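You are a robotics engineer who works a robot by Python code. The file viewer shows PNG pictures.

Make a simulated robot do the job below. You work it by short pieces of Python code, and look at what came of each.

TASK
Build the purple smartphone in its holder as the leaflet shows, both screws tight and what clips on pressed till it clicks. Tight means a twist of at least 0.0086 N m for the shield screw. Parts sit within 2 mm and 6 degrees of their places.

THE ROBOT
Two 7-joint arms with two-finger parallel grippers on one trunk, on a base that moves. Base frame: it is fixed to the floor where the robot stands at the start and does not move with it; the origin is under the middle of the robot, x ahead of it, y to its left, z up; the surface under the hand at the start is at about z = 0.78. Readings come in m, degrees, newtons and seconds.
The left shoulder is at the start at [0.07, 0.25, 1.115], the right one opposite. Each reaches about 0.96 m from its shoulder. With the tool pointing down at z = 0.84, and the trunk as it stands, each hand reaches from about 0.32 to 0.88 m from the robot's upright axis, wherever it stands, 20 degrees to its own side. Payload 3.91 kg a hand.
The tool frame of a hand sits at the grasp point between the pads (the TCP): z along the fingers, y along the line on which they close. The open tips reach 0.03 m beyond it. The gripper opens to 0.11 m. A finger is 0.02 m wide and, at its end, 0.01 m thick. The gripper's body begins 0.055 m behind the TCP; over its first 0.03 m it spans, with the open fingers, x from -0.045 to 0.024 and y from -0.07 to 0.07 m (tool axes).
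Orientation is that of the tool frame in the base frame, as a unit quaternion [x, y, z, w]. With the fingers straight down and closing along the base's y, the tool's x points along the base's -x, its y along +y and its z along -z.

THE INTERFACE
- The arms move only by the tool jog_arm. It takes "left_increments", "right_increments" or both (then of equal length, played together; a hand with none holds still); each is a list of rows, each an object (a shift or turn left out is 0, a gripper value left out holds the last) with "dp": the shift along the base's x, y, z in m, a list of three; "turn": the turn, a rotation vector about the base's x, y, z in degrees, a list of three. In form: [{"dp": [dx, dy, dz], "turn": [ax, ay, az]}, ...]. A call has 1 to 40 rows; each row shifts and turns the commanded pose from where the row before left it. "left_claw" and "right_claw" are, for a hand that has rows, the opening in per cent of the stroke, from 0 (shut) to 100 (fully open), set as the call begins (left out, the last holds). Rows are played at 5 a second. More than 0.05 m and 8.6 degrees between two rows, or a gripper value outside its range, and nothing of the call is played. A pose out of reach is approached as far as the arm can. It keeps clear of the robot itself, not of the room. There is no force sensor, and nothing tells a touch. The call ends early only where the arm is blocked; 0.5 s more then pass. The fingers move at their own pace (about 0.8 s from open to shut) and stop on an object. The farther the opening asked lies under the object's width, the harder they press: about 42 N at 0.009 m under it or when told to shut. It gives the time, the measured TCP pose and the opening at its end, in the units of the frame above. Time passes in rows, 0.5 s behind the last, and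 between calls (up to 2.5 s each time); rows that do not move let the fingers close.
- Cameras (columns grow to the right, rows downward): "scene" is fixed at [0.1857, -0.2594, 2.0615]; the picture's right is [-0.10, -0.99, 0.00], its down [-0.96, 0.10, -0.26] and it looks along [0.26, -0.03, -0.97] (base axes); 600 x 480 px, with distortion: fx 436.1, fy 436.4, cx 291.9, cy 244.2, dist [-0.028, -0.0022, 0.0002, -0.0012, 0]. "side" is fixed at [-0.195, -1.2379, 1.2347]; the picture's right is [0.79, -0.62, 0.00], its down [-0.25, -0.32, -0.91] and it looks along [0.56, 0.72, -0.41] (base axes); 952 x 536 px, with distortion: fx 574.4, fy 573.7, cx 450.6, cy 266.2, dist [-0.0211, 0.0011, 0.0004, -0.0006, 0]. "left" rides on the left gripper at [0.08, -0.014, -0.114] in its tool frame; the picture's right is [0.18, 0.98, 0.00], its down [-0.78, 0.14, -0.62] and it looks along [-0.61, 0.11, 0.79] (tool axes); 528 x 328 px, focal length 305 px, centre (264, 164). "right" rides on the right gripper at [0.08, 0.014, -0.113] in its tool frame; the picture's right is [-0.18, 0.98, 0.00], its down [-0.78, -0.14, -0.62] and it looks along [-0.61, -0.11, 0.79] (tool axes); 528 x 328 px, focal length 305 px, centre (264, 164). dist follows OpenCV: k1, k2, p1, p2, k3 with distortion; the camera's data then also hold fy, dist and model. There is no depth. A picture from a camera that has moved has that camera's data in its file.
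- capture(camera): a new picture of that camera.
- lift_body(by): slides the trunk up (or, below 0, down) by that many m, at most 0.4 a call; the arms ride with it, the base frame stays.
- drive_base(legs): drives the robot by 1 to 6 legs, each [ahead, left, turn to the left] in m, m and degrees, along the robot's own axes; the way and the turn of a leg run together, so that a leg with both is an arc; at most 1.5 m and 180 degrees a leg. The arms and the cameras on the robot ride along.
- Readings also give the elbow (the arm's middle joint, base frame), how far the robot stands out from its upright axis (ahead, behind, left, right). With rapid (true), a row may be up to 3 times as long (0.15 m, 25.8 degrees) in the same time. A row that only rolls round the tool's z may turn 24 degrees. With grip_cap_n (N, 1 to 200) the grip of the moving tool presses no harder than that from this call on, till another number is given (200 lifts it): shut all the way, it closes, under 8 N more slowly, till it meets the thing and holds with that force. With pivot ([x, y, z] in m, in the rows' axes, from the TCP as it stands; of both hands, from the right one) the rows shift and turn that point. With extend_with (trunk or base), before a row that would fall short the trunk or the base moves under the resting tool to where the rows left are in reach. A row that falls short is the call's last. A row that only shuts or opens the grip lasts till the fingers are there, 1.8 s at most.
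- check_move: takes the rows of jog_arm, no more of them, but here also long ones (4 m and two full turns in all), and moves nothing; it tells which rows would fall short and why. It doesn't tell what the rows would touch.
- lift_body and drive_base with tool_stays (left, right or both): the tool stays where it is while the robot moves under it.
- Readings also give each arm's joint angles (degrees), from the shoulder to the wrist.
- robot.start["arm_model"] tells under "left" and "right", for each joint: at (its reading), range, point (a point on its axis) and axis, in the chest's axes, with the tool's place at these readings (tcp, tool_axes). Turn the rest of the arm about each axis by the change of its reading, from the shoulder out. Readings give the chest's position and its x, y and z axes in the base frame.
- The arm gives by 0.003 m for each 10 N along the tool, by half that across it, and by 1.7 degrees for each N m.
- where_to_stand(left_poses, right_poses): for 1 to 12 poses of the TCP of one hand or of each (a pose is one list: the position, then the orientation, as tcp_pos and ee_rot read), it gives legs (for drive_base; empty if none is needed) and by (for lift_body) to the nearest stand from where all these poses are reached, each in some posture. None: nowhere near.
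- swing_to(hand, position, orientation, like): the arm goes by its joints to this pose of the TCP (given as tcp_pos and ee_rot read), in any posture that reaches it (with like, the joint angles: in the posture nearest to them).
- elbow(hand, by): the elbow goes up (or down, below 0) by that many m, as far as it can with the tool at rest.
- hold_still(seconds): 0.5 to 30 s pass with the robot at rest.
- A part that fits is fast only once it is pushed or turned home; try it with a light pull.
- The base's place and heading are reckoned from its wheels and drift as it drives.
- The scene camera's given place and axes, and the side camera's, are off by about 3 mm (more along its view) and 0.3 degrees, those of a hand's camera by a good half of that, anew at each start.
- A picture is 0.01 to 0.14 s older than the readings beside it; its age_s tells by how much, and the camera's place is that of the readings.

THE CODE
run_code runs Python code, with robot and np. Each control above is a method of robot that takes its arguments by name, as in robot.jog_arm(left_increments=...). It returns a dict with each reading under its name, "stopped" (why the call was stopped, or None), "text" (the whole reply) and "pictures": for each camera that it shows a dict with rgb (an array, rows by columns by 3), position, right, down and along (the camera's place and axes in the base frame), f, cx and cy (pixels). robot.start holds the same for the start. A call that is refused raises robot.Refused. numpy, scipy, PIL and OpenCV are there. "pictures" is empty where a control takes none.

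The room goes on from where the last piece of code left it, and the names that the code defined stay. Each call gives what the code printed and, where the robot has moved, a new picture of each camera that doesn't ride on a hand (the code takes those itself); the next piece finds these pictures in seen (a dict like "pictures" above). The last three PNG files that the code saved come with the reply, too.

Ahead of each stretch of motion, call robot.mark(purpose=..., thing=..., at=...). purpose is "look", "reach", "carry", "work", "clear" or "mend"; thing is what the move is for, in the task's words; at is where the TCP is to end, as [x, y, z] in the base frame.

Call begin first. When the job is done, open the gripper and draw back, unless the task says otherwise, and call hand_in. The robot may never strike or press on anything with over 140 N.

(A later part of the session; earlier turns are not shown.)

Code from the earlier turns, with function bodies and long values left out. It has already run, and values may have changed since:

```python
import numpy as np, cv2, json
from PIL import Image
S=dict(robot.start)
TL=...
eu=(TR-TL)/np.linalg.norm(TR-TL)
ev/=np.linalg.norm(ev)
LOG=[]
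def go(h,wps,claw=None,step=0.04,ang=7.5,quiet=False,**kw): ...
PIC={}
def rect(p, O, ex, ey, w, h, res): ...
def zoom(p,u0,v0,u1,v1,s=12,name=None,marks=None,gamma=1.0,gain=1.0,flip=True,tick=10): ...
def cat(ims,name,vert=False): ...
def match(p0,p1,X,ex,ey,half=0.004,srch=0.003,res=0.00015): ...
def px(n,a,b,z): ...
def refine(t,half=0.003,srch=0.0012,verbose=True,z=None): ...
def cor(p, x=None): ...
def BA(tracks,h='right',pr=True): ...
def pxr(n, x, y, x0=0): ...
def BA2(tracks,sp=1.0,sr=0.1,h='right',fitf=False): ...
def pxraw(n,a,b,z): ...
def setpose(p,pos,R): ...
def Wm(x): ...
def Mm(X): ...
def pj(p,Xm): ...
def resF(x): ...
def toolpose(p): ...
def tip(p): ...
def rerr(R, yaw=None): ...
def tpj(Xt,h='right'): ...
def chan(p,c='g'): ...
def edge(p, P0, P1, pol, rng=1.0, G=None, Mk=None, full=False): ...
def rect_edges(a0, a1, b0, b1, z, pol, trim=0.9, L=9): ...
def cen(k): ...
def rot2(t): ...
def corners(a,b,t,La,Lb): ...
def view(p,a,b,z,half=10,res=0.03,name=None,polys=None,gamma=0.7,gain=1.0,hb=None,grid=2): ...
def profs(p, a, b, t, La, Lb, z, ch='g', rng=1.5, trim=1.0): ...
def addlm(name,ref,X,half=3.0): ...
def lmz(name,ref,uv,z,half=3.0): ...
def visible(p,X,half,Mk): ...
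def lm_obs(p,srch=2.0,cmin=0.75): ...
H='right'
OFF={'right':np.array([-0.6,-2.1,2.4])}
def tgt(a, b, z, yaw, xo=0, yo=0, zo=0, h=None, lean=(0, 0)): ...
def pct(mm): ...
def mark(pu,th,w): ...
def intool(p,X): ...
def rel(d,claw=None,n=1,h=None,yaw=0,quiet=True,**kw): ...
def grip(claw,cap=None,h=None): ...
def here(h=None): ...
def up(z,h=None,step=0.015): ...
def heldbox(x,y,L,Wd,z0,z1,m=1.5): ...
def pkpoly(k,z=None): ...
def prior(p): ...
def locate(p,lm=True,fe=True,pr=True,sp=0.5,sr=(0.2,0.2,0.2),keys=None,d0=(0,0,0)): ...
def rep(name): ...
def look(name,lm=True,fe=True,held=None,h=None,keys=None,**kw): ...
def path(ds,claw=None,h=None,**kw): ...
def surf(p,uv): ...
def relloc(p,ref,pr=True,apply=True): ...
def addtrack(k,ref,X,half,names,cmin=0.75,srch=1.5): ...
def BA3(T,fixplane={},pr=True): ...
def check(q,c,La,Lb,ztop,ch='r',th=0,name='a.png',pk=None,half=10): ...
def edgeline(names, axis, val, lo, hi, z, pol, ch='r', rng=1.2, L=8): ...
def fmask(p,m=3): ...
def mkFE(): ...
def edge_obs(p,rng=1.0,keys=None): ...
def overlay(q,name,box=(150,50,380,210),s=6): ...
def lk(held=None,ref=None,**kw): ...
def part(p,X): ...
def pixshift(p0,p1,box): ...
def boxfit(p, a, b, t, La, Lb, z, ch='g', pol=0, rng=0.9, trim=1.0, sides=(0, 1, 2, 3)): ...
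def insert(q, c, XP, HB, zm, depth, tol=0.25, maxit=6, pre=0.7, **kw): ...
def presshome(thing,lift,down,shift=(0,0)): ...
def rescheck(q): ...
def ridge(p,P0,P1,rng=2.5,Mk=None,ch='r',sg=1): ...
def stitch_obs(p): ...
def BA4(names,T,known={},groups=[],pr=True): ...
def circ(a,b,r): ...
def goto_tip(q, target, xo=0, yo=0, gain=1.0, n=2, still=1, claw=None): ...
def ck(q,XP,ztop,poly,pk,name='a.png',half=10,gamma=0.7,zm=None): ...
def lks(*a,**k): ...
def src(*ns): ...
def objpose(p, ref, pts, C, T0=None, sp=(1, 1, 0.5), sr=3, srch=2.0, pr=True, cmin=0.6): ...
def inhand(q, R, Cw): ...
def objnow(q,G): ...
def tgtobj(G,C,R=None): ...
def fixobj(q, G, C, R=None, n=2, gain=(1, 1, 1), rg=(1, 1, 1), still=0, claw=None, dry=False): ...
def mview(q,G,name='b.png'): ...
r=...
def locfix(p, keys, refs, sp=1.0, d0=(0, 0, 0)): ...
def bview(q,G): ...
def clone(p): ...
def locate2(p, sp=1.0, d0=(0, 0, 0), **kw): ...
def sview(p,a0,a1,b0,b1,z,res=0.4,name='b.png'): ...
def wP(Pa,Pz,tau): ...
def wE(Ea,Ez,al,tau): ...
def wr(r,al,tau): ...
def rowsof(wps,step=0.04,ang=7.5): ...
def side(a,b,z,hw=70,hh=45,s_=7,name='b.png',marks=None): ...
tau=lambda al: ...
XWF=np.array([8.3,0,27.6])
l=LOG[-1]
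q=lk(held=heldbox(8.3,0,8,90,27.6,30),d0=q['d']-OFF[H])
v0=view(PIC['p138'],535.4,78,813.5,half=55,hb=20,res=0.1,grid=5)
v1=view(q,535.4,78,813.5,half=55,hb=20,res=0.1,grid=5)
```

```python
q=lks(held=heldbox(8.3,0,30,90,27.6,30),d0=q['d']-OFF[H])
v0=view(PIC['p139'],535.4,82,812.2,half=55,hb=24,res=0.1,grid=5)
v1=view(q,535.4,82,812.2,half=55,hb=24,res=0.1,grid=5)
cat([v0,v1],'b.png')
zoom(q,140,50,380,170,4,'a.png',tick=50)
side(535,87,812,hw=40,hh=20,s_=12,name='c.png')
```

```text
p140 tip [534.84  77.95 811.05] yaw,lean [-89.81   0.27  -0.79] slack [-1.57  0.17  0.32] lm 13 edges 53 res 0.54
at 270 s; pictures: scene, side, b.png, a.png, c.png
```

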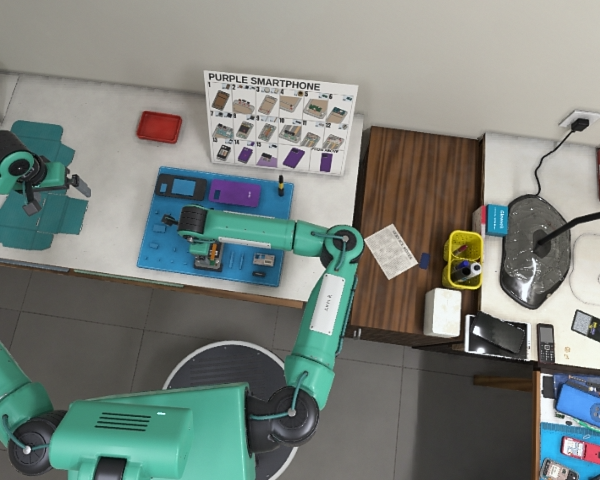

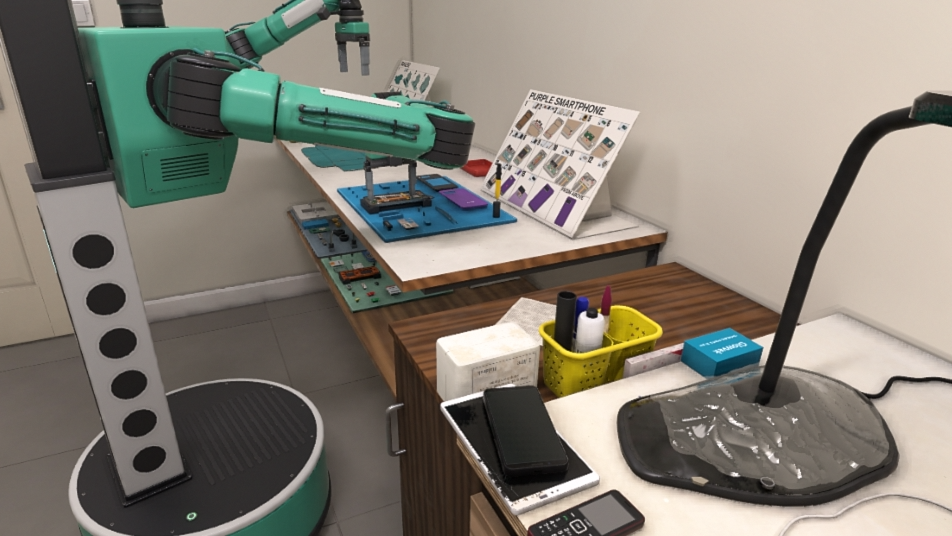

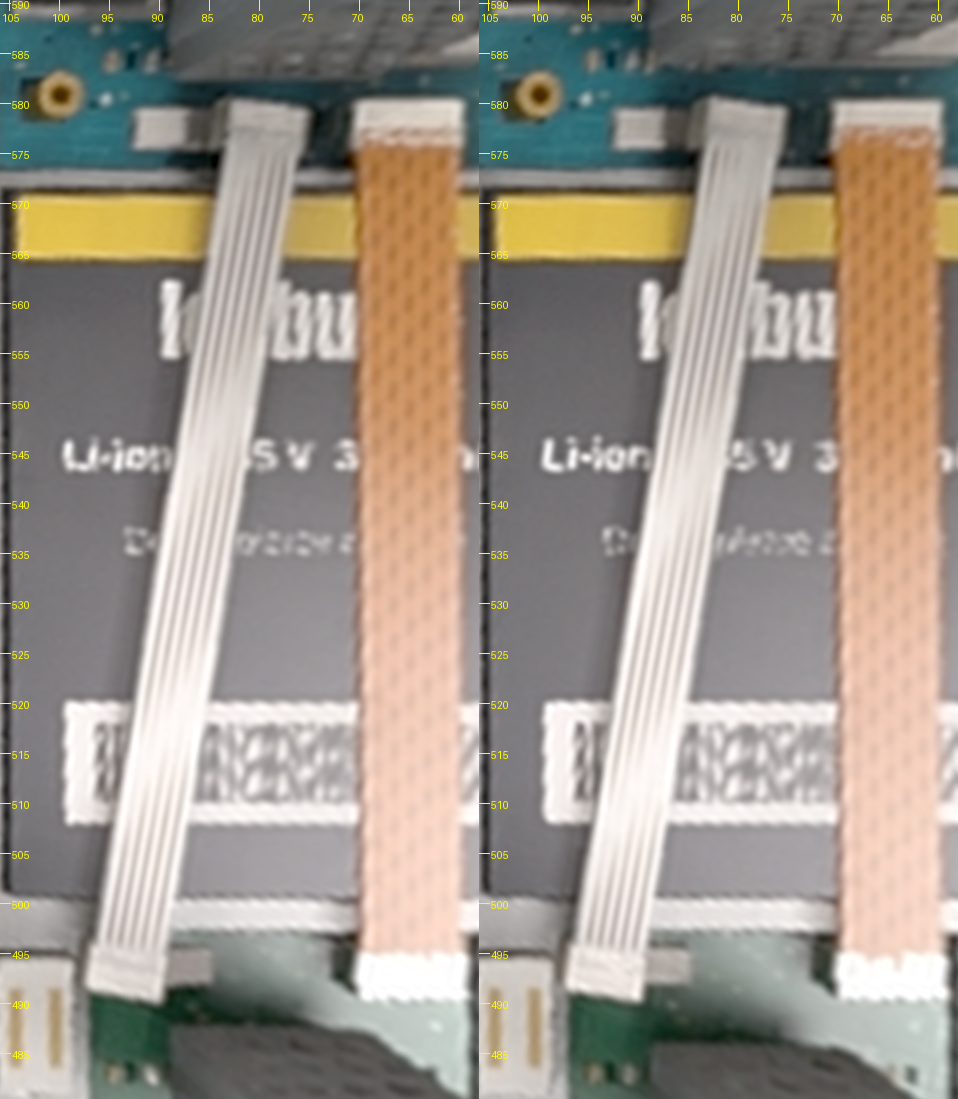

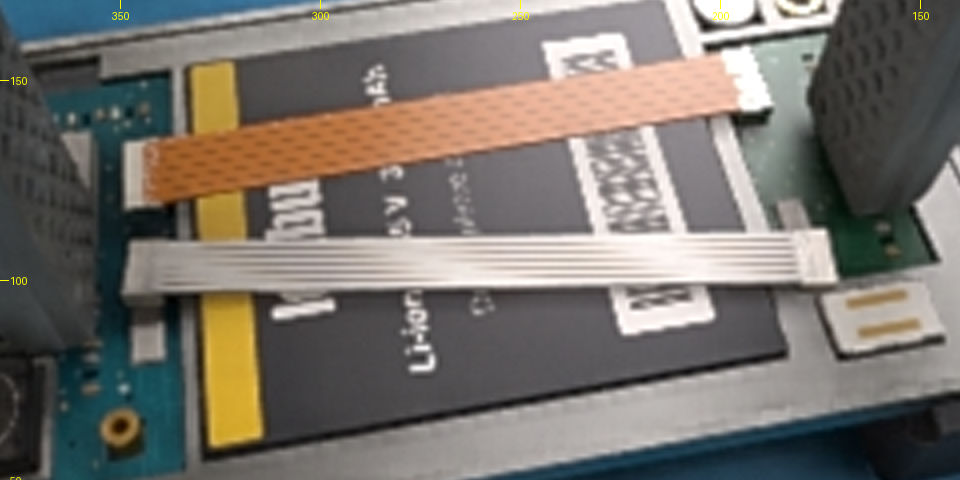

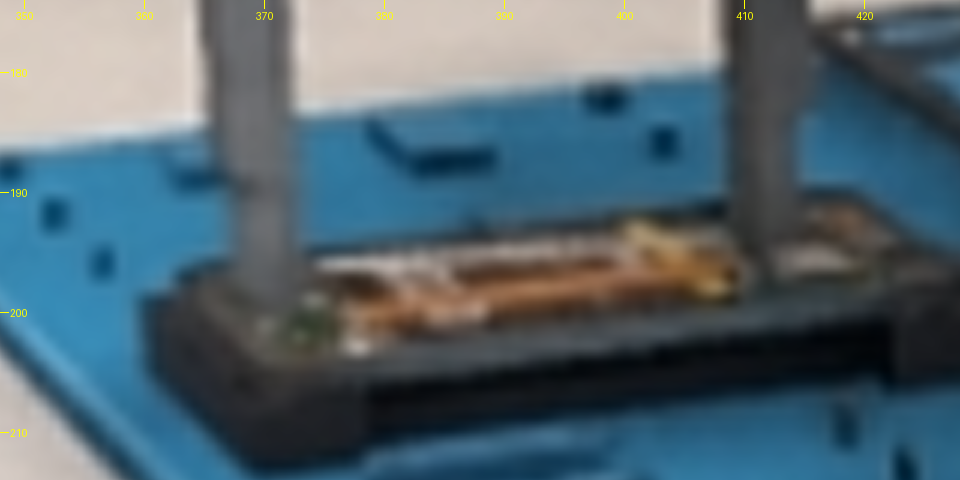

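```python
print(S['right_finger_gap'])
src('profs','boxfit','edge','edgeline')
for n in ('p138','p140'):
    p=PIC[n]; print(n,Mm(p['position']).round(2))
ims=[]
for n,c in (('p138',(578,86.5)),('p140',(578,80)),('p138',(492.5,86.5)),('p140',(493,93.5))):
    ims.append(view(PIC[n],c[0],c[1],813.5,half=8,hb=8,res=0.04,grid=2,gamma=1.0))
cat([cat(ims[:2],'a.png'),cat(ims[2:],'a.png')],'a.png',vert=True)
```

```text
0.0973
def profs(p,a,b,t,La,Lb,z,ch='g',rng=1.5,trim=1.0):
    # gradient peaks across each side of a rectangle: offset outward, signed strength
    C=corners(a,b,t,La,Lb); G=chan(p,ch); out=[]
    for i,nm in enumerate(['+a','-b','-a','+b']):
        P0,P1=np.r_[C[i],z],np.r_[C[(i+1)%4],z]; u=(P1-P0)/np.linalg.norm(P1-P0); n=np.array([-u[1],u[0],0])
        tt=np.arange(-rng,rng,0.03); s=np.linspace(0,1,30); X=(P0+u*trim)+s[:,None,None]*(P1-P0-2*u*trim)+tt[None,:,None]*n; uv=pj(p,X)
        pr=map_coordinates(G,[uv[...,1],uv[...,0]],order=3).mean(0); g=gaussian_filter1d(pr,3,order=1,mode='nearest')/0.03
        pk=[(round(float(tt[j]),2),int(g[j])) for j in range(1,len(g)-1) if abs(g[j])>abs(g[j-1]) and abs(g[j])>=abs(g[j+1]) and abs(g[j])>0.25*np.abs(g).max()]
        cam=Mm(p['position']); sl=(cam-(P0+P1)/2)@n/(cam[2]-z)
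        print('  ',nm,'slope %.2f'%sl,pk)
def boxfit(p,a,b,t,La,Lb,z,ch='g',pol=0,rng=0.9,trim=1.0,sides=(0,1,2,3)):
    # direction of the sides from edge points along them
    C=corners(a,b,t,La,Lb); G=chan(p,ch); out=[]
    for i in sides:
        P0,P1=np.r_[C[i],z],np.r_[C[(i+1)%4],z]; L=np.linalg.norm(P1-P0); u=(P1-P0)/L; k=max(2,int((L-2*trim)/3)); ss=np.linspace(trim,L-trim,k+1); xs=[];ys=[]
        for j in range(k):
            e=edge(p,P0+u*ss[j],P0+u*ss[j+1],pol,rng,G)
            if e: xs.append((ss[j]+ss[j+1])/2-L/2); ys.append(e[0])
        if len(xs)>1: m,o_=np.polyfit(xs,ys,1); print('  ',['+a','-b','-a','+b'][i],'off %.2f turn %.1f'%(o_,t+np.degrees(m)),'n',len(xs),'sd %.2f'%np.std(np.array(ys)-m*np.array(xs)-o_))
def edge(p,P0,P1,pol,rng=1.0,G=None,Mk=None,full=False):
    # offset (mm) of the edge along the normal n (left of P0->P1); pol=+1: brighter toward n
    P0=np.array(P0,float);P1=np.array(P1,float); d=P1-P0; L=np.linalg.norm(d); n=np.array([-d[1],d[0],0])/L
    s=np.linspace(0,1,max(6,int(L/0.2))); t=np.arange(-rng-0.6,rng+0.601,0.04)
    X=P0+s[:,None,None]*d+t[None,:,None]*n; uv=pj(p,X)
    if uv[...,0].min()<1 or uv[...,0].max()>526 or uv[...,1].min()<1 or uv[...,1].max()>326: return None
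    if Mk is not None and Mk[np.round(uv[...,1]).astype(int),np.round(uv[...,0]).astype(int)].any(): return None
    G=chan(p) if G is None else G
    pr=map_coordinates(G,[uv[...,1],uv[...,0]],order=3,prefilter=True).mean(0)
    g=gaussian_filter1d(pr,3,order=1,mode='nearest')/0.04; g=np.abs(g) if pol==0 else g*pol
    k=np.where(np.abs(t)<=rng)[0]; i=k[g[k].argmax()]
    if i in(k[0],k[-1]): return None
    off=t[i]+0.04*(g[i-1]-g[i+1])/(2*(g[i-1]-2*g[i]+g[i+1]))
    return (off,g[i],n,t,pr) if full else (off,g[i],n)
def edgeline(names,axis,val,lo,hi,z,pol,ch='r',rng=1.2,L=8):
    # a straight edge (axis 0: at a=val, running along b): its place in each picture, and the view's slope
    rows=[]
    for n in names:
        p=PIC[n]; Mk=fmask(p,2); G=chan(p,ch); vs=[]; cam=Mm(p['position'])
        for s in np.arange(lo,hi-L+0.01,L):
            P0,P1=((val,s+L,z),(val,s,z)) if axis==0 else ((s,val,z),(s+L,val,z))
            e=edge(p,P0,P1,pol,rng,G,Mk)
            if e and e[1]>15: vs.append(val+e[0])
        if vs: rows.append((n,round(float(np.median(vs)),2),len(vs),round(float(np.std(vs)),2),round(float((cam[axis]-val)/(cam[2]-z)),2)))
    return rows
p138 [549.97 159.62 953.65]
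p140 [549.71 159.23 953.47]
at 270 s; pictures: a.png
```

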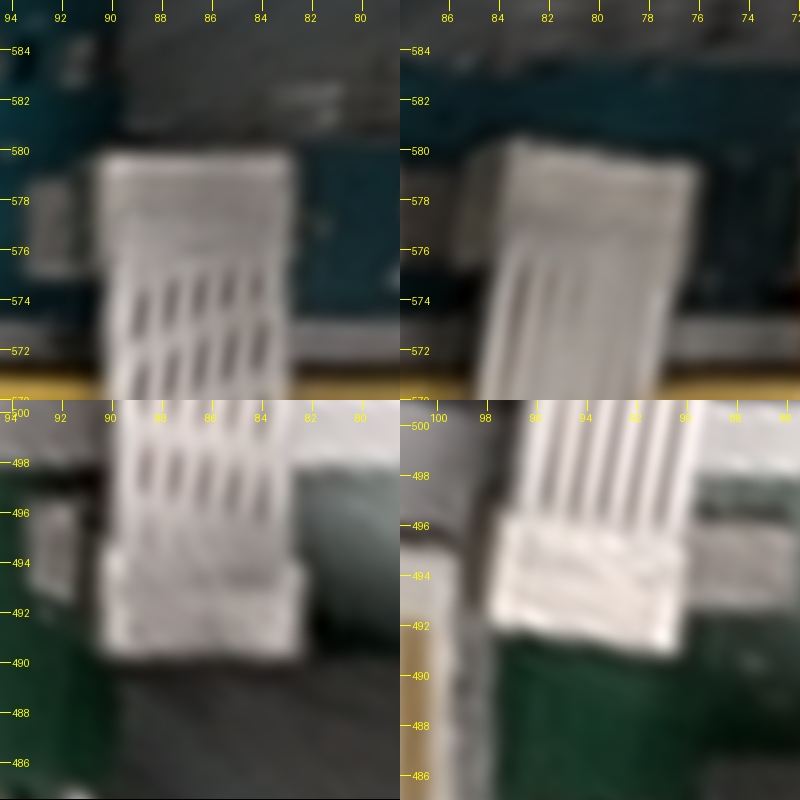

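```python
q=lk(held=heldbox(8.3,0,30,90,27.6,30),d0=q['d']-OFF[H])
r=robot.capture(camera='right'); print(r['right_finger_gap'], r['clock'])
zoom(q,300,40,440,170,7,'a.png',tick=10,gamma=0.7)
view(q,535.4,82,813.5,half=70,hb=34,res=0.13,grid=5,name='b.png')
```

```text
p141 tip [534.82  77.95 811.05] yaw,lean [-89.8    0.3   -0.78] slack [-1.59  0.17  0.31] lm 13 edges 53 res 0.51
Traceback (most recent call last):
  File "code193", line 2, in <module>
    r=robot.capture(camera='right'); print(r['right_finger_gap'], r['clock'])
                                           ~^^^^^^^^^^^^^^^^^^^^
KeyError: 'right_finger_gap'
at 270 s; pictures: none, as the robot has not moved
```

```python
zoom(q,300,40,440,170,7,'a.png',tick=10,gamma=0.7)
view(q,535.4,82,813.5,half=70,hb=34,res=0.13,grid=5,name='b.png')
```

```text
at 270 s; pictures: a.png, b.png
```

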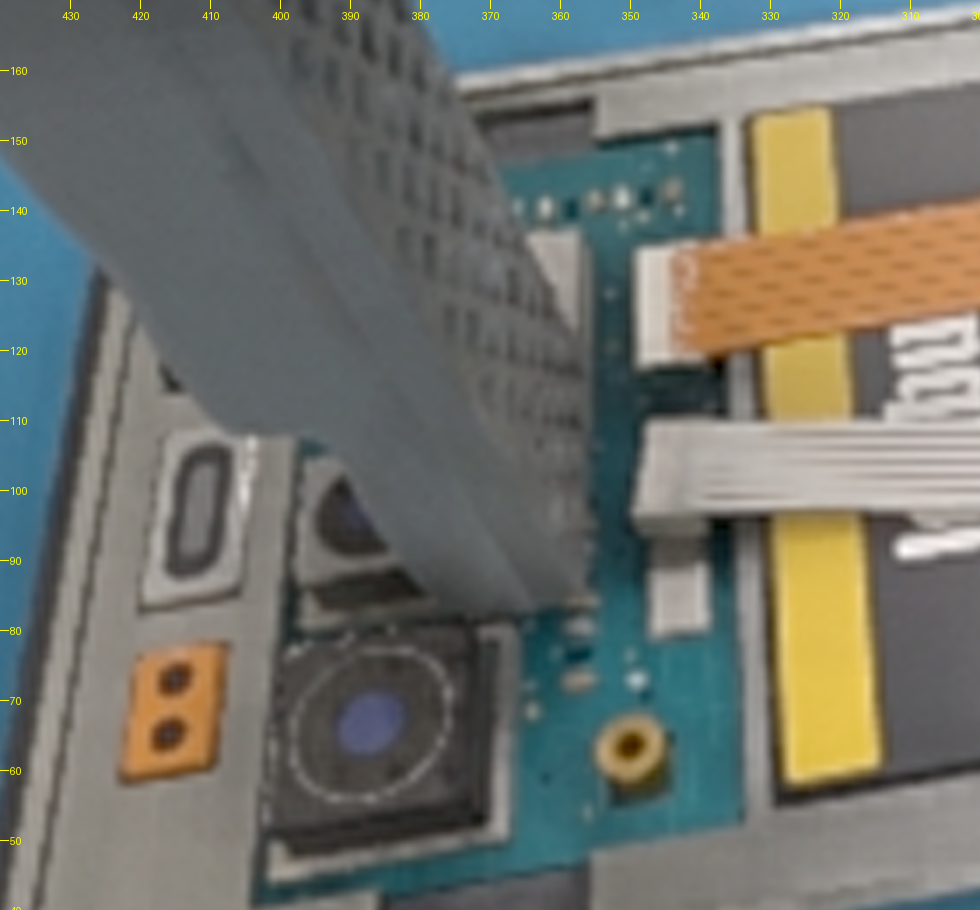

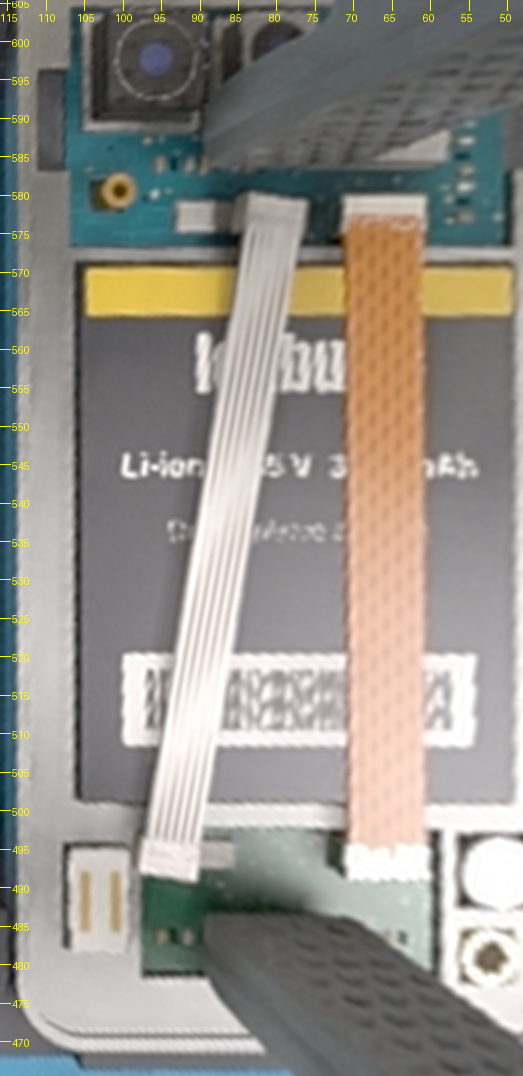

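```python
OFF[H]=np.array([1.7,-0.9,1.6])
w=tgt(535.4,110.5,814.0,-89.9)
mark('mend','white flex cable',tgt(535.4,101.2,812.3,-89.9))
go(H,[up(817.5,step=0.007)])
go(H,[tgt(535.4,95,818,-89.9)+(0.006,),tgt(535.4,110.5,817.5,-89.9)+(0.006,),w+(0.002,)],claw=pct(61),grip_cap_n=30)
q=lks(held=heldbox(-23,0,30,90,27.6,31))
view(q,535.4,92,813.5,half=70,hb=34,res=0.13,grid=5,name='b.png')
zoom(q,100,0,428,220,3,'a.png',tick=50); print(S['right_finger_gap'])
```

```text
right t 270.9 pos [ 0.5399 -0.05    0.8467] err mm [2.8 0.7 0.8] rot err [-0.17  0.59  0.05] gap 0.0943 stopped None
right t 272.7 pos [ 0.5458 -0.0184  0.8438] err mm [0.9 0.7 1.4] rot err [-0.1   0.5   0.05] gap 0.0605 stopped None
  p142 tip [535.05 111.86 815.27] yaw,lean [-89.49   0.27   0.04] slack [-0.35  1.36  1.27] lm 5 edges 25 res 0.31
0.0605
at 273 s; pictures: scene, side, b.png, a.png
```

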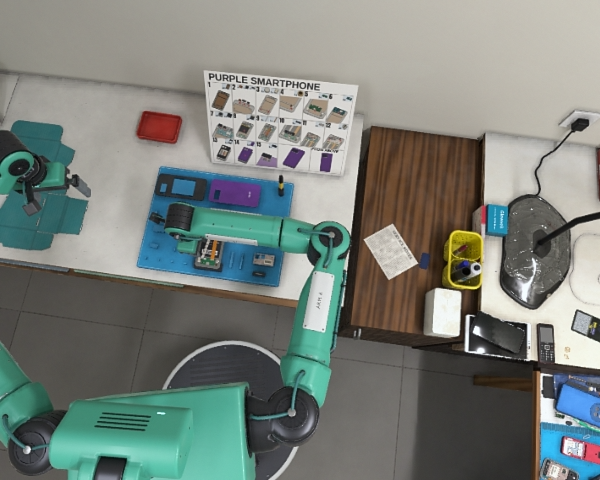

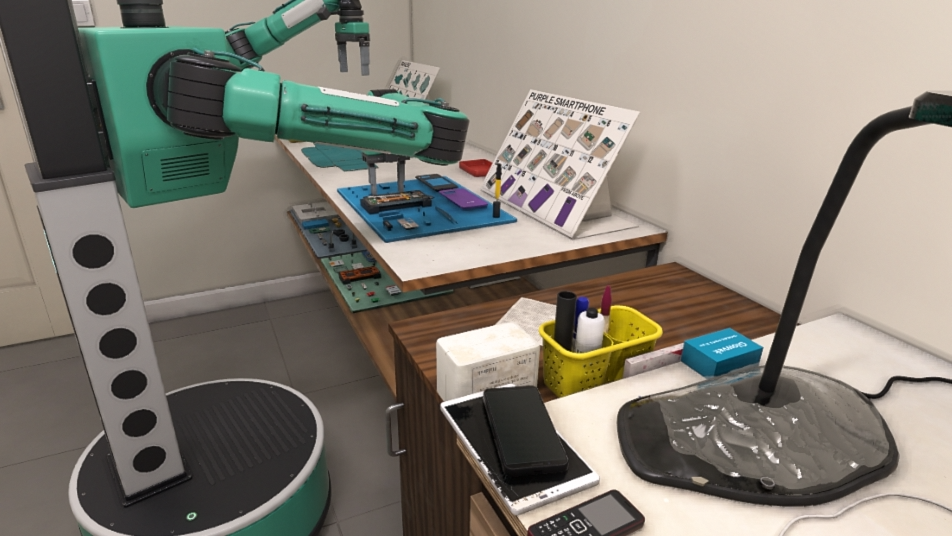

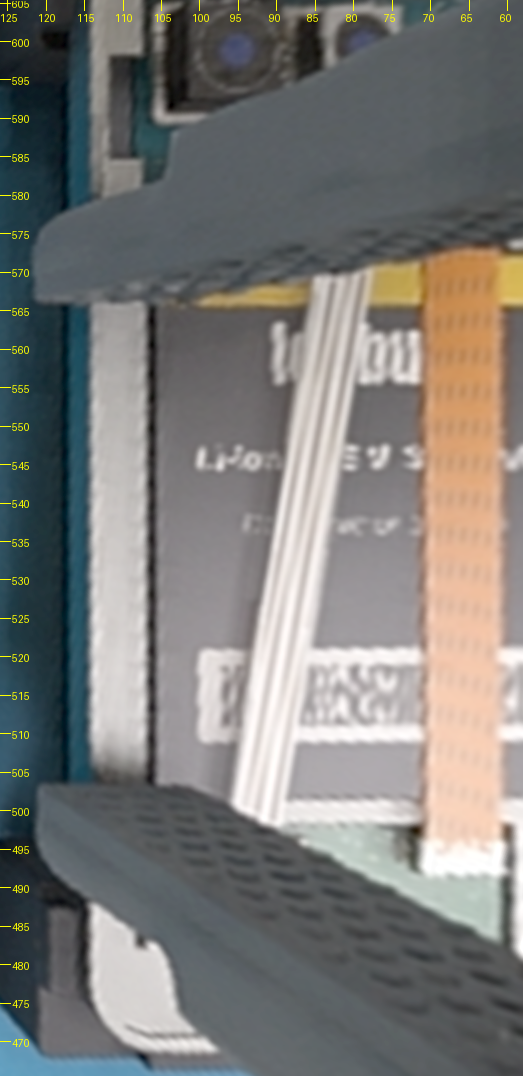

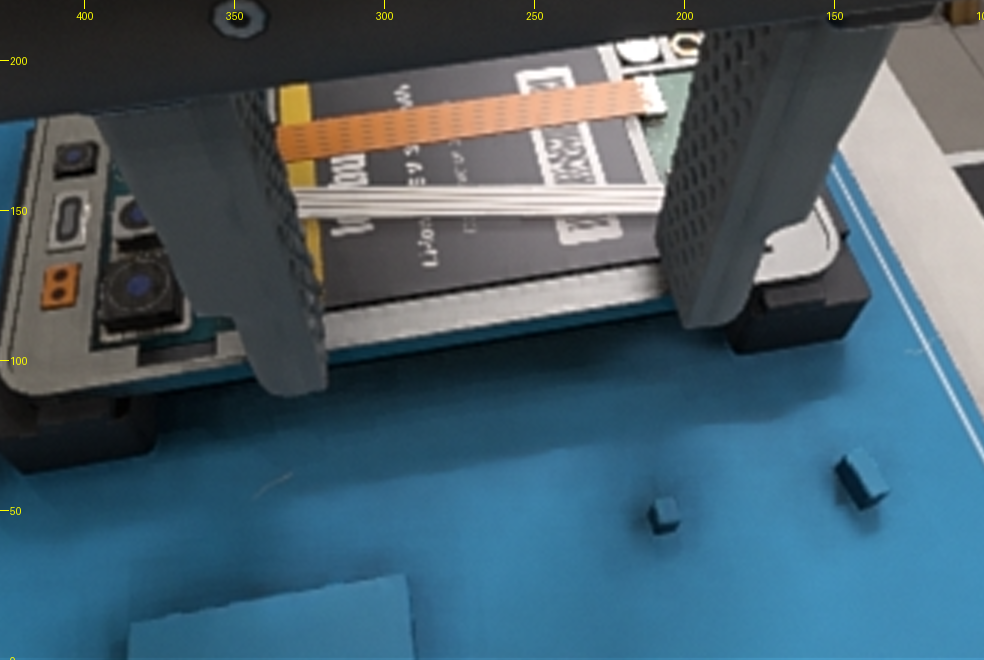

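```python
path([(0.2,-1.2,-1.1),(0.1,-1.3,-1.0),(0,0,0)])
q=lks(held=heldbox(-23,0,30,90,27.6,31),d0=q['d']-OFF[H])
def strip_yaw(q,z=813.2,a0=512,a1=560,bc=87,t=0):
    out=[]
    for a in np.arange(a0,a1,8.0):
        b=bc+np.tan(np.radians(t))*(a+4-535.4); db=np.tan(np.radians(t))*4
        e1=edge(q,(a,b+3.6-db,z),(a+8,b+3.6+db,z),-1,2.0); e2=edge(q,(a,b-3.6-db,z),(a+8,b-3.6+db,z),1,2.0)
        if e1 and e2: out.append((a+4-535.4,b+(e1[0]+e2[0])/2,7.2+e1[0]-e2[0]))
    out=np.array(out); m,c=np.polyfit(out[:,0],out[:,1],1); print(' strip yaw %.2f b %.2f'%(np.degrees(np.arctan(m)),c),out[:,2].round(1)); return np.degrees(np.arctan(m)),c
strip_yaw(q,t=-9)
```

```text
p143 tip [535.43 108.01 811.33] yaw,lean [-89.72  -0.1    0.06] slack [-0.27  0.01 -0.57] lm 7 edges 26 res 0.3
 strip yaw -9.91 b 86.89 [6.7 7.  7.2 7.3 7.2 8.2]
at 274 s; pictures: scene, side
```

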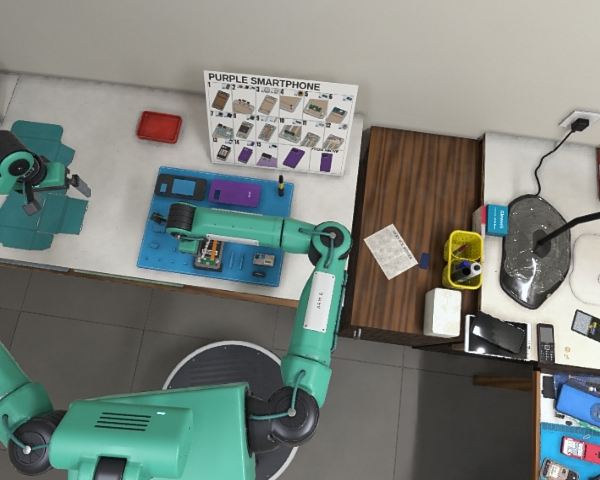

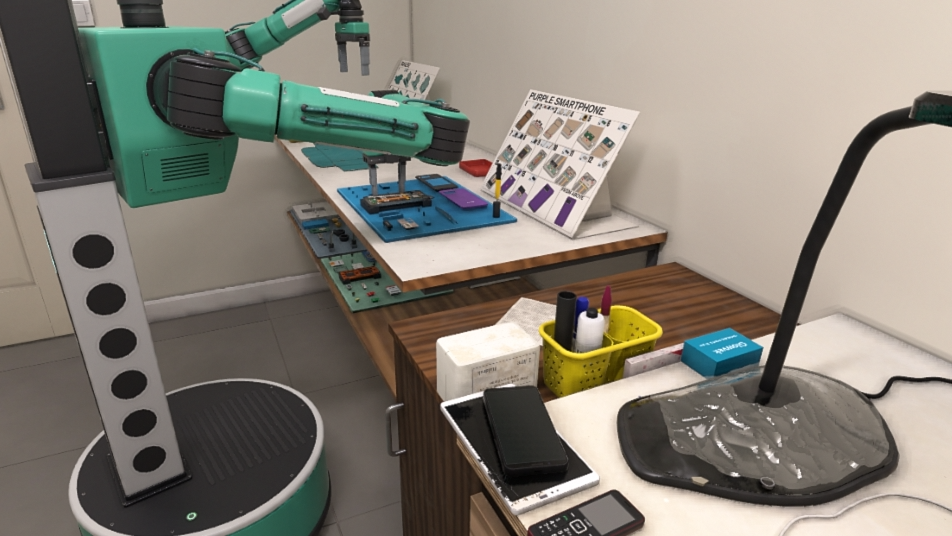

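```python
path([(0,-1.0,0.5),(0,-1.0,0.3),(0,-1.0,0),(0,-1.0,0),(0,-1.0,0),(0,0,0)])
q=lks(held=heldbox(-23,0,30,90,27.6,31),d0=q['d']-OFF[H])
view(q,535.4,92,813.3,half=70,hb=34,res=0.13,grid=5,name='b.png')
strip_yaw(q,t=-3)
```

```text
p144 tip [535.22 103.08 811.74] yaw,lean [-89.76  -0.23  -0.14] slack [-0.48  0.08 -0.96] lm 9 edges 28 res 0.51
 strip yaw -6.16 b 86.87 [6.8 7.  6.9 7.  7.  7.7]
at 276 s; pictures: scene, side, b.png
```

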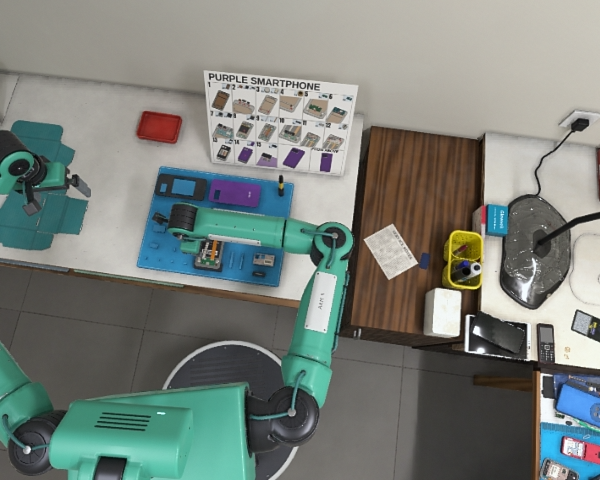

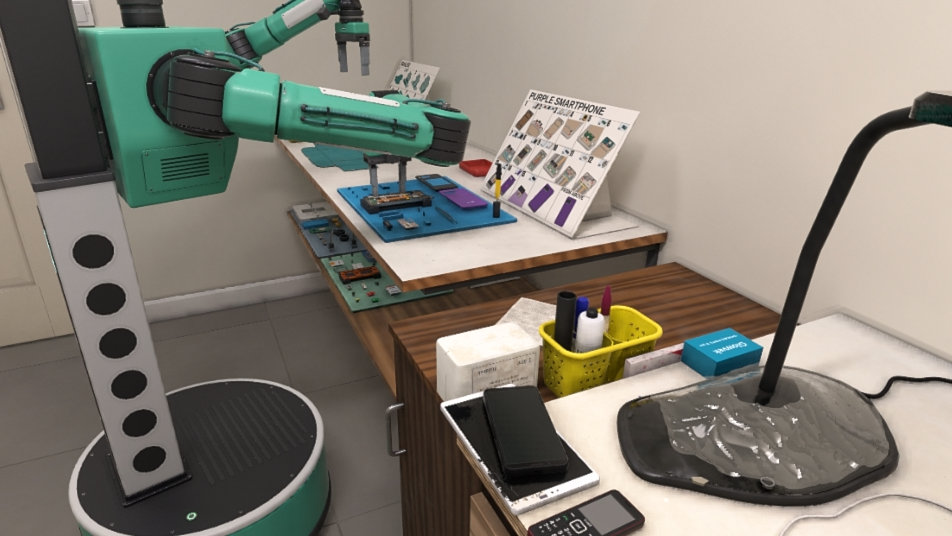

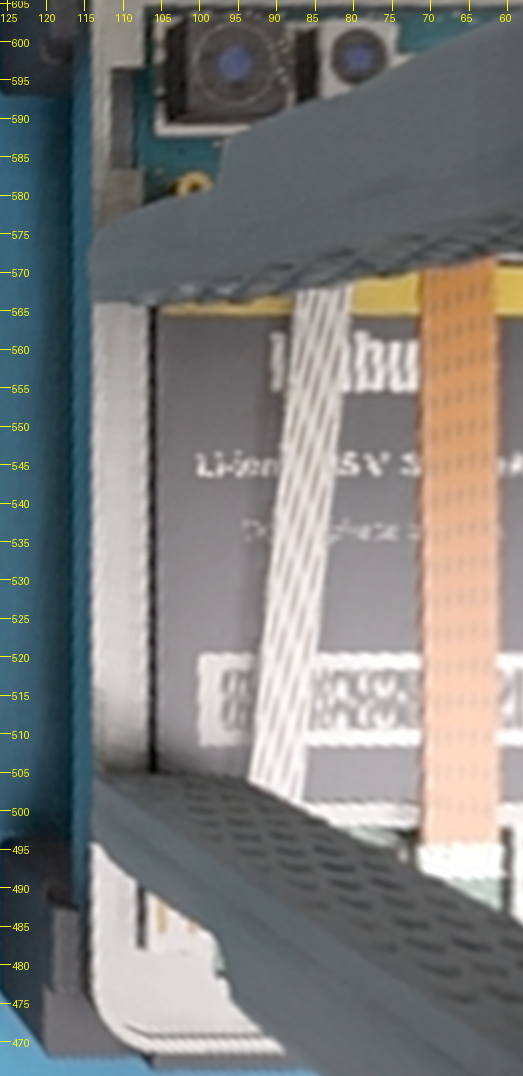

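```python
path([(0,-1.0,0),(0,-1.0,0),(0,-0.9,0),(0,0,0)])
q=lks(held=heldbox(-13,0,10,90,27.6,31),d0=q['d']-OFF[H])
view(q,535.4,92,813.3,half=70,hb=34,res=0.13,grid=5,name='b.png')
strip_yaw(q,t=-1)
```

```text
p145 tip [535.15  99.89 812.09] yaw,lean [-89.76  -0.21  -0.12] slack [-0.55 -0.21 -0.61] lm 9 edges 35 res 0.45
 strip yaw -0.87 b 86.83 [6.7 6.9 6.9 6.9 6.9 7.3]
at 278 s; pictures: scene, side, b.png
```

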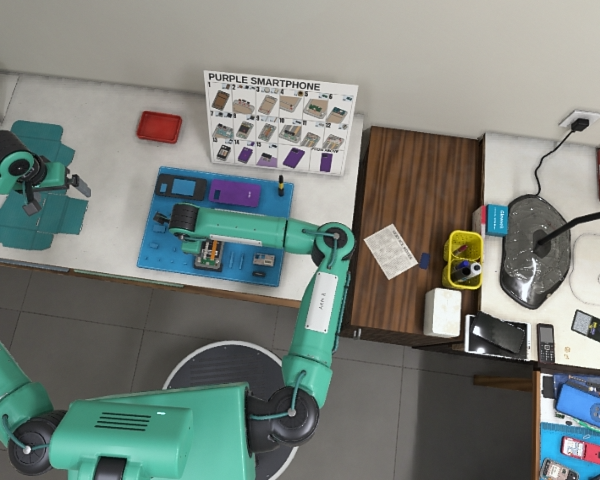

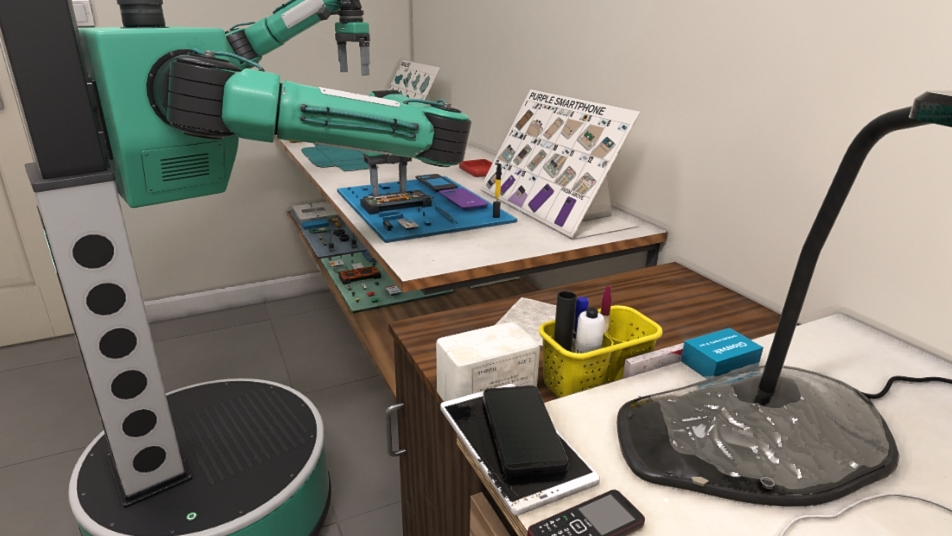

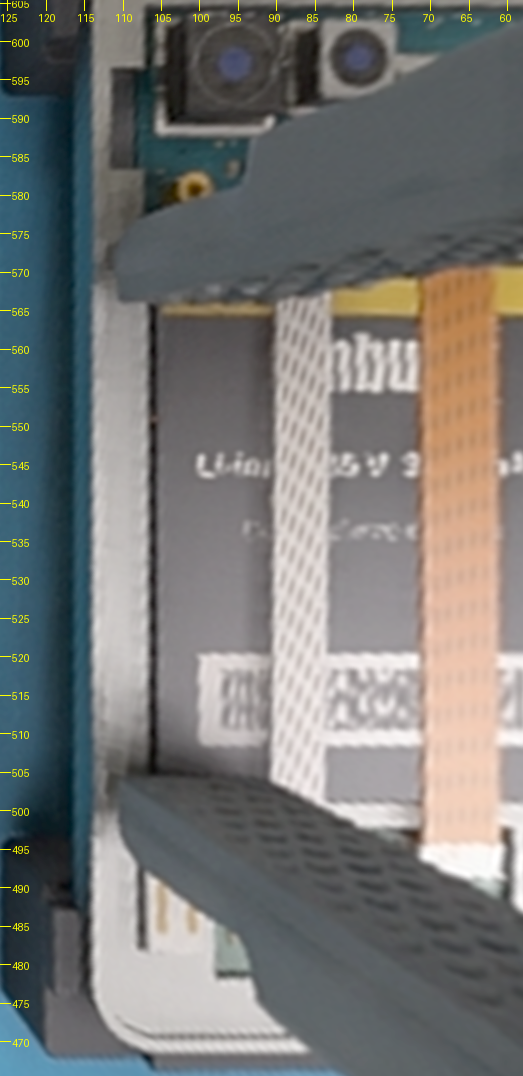

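```python
path([(0,-0.4,0),(0,0,0),(0,1.2,1.0),(0,0.5,3.5)])
OFF[H]=np.array([1.3,-1.0,1.0])
w=tgt(535.4,85.5,815.5,-89.9)
mark('work','white flex cable',tgt(535.4,85.5,812,-89.9))
go(H,[tgt(535.4,92,817.5,-89.9)+(0.005,),w+(0.004,)],claw=pct(76))
q=lks(held=heldbox(1.5,0,10,90,27.6,35))
view(q,535.4,82,813.3,half=70,hb=34,res=0.13,grid=5,name='b.png')
strip_yaw(q,t=0); print(S['right_finger_gap'])
```

```text
right t 279.9 pos [ 0.5394 -0.042   0.8454] err mm [0.1 1.4 0.9] rot err [-0.1   0.5   0.05] gap 0.0756 stopped None
  p146 tip [534.81  85.42 815.16] yaw,lean [-89.84  -0.31  -0.85] slack [-0.59 -0.08 -0.34] lm 11 edges 53 res 0.6
 strip yaw -1.04 b 86.74 [6.8 6.9 7.  7.  7.1 7.5]
0.0756
at 280 s; pictures: scene, side, b.png
```

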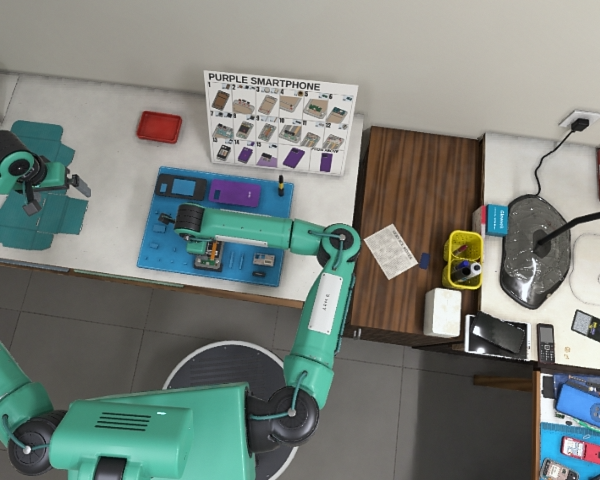

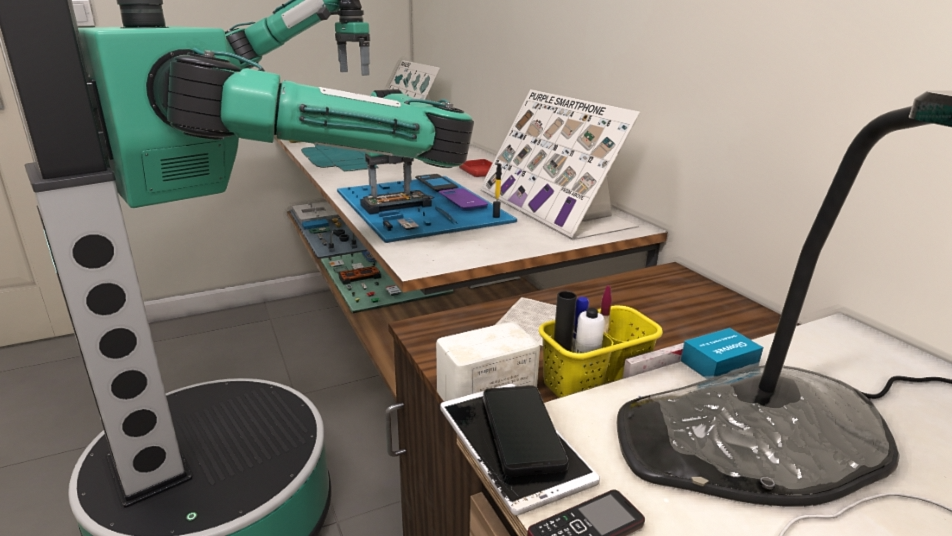

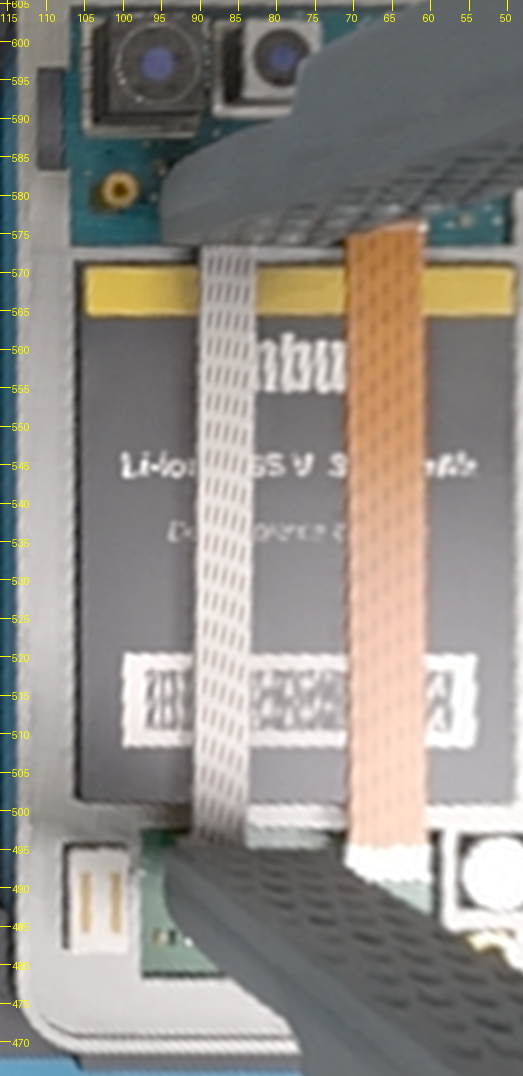

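```python
q146=q
path([(0.3,0,-1.3),(0.2,0,-1.2),(0,0,-1.2),(0,0,-1.2),(0,0,-1.0),(0,0,-1.0),(0,0,0)])
q=lks(held=heldbox(1.5,0,10,90,27.6,35),d0=(-0.5,0,3.3),sp=1.0)
view(q,535.4,82,812,half=70,hb=34,res=0.13,grid=5,name='b.png')
strip_yaw(q,z=811.8,t=0); print(S['right_finger_gap'])
```

```text
p147 tip [535.54  85.61 811.75] yaw,lean [-89.82   0.06  -0.68] slack [-0.36  0.11  3.15] lm 10 edges 52 res 0.58
 strip yaw -0.89 b 86.62 [6.9 6.9 6.9 6.9 6.9 8.6]
0.0756
at 282 s; pictures: scene, side, b.png
```

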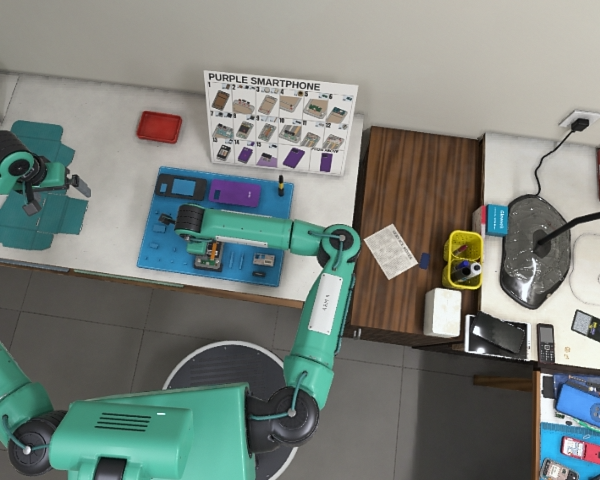

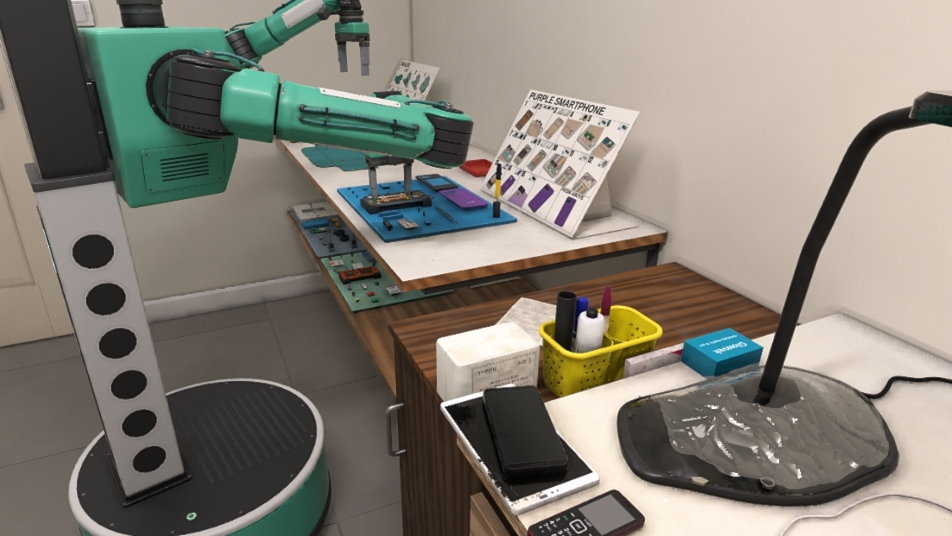

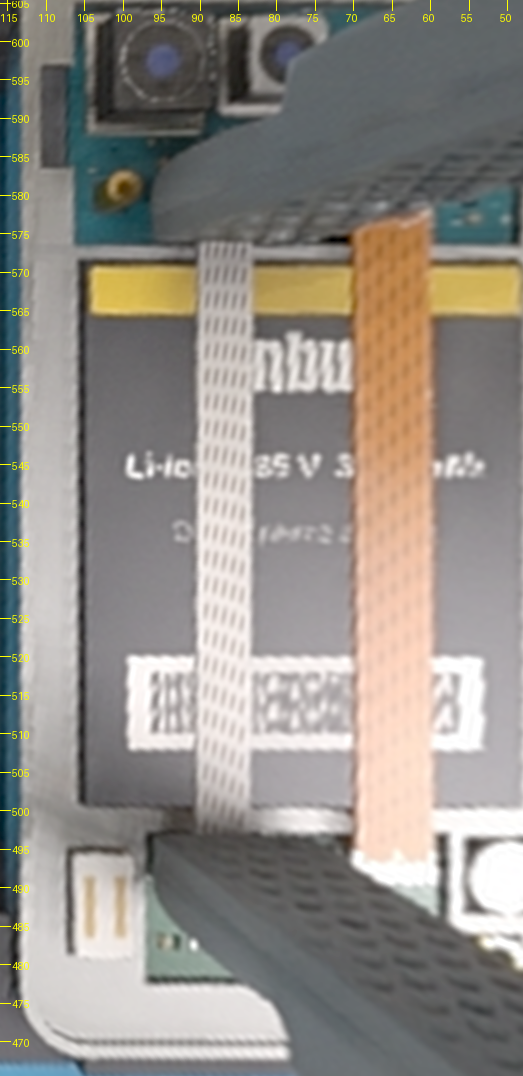

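```python
ims=[Image.fromarray(PIC[n]['rgb']) for n in ('L1','L2','L3','L4','L5')]
cat([cat(ims[:2],'a.png'),cat(ims[2:4],'a.png'),ims[4]],'a.png',vert=True)
```

```text
at 282 s; pictures: a.png
```

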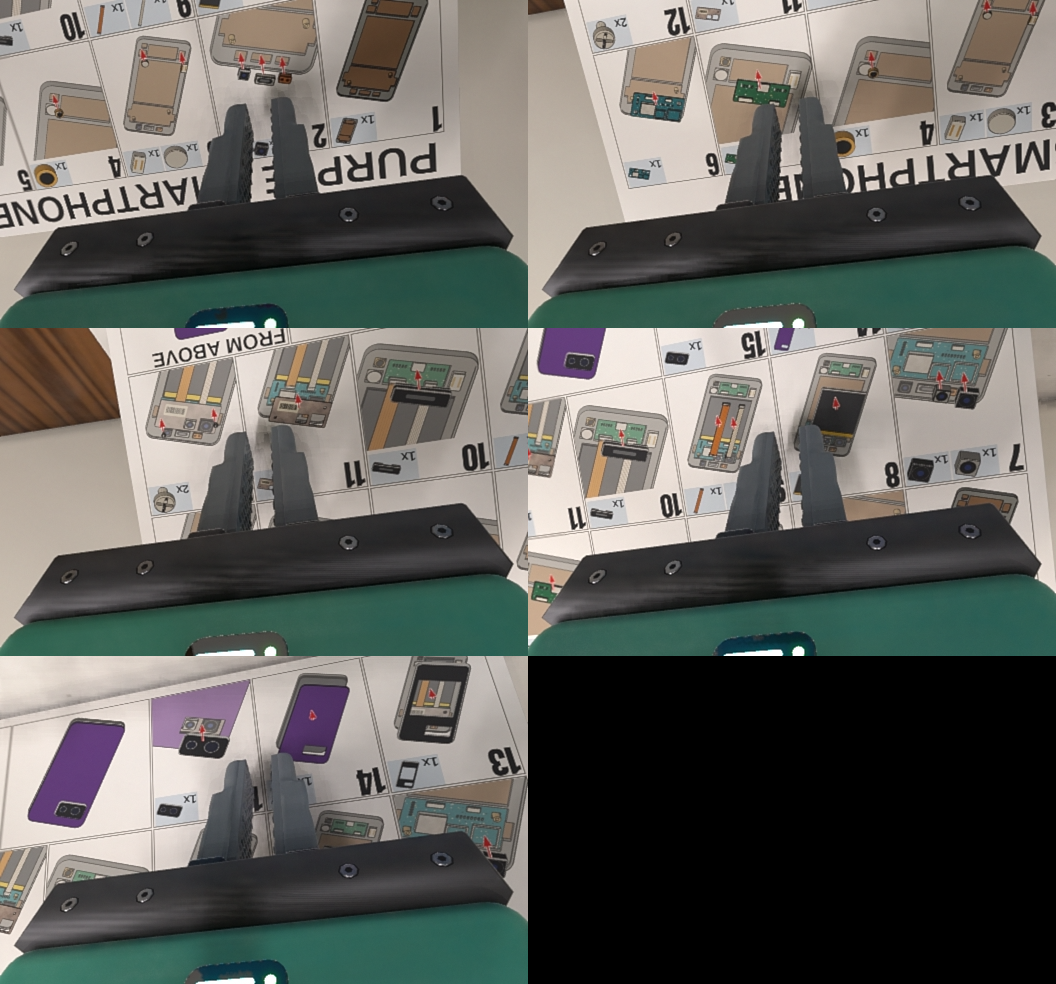

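```python
def leaf(n,u0,u1,v0,v1,res=0.0001):
    return Image.fromarray(rect(PIC[n],TL+eu*u0+ev*v0,eu,ev,u1-u0,v1-v0,res))
a=leaf('L3',0.205,0.30,0.115,0.215); b=leaf('L4',0.205,0.30,0.115,0.215)
a.save('a.png'); b.save('b.png')
leaf('L5',0.0,0.10,0.20,0.305).save('c.png')
```

```text
at 282 s; pictures: a.png, b.png, c.png
```

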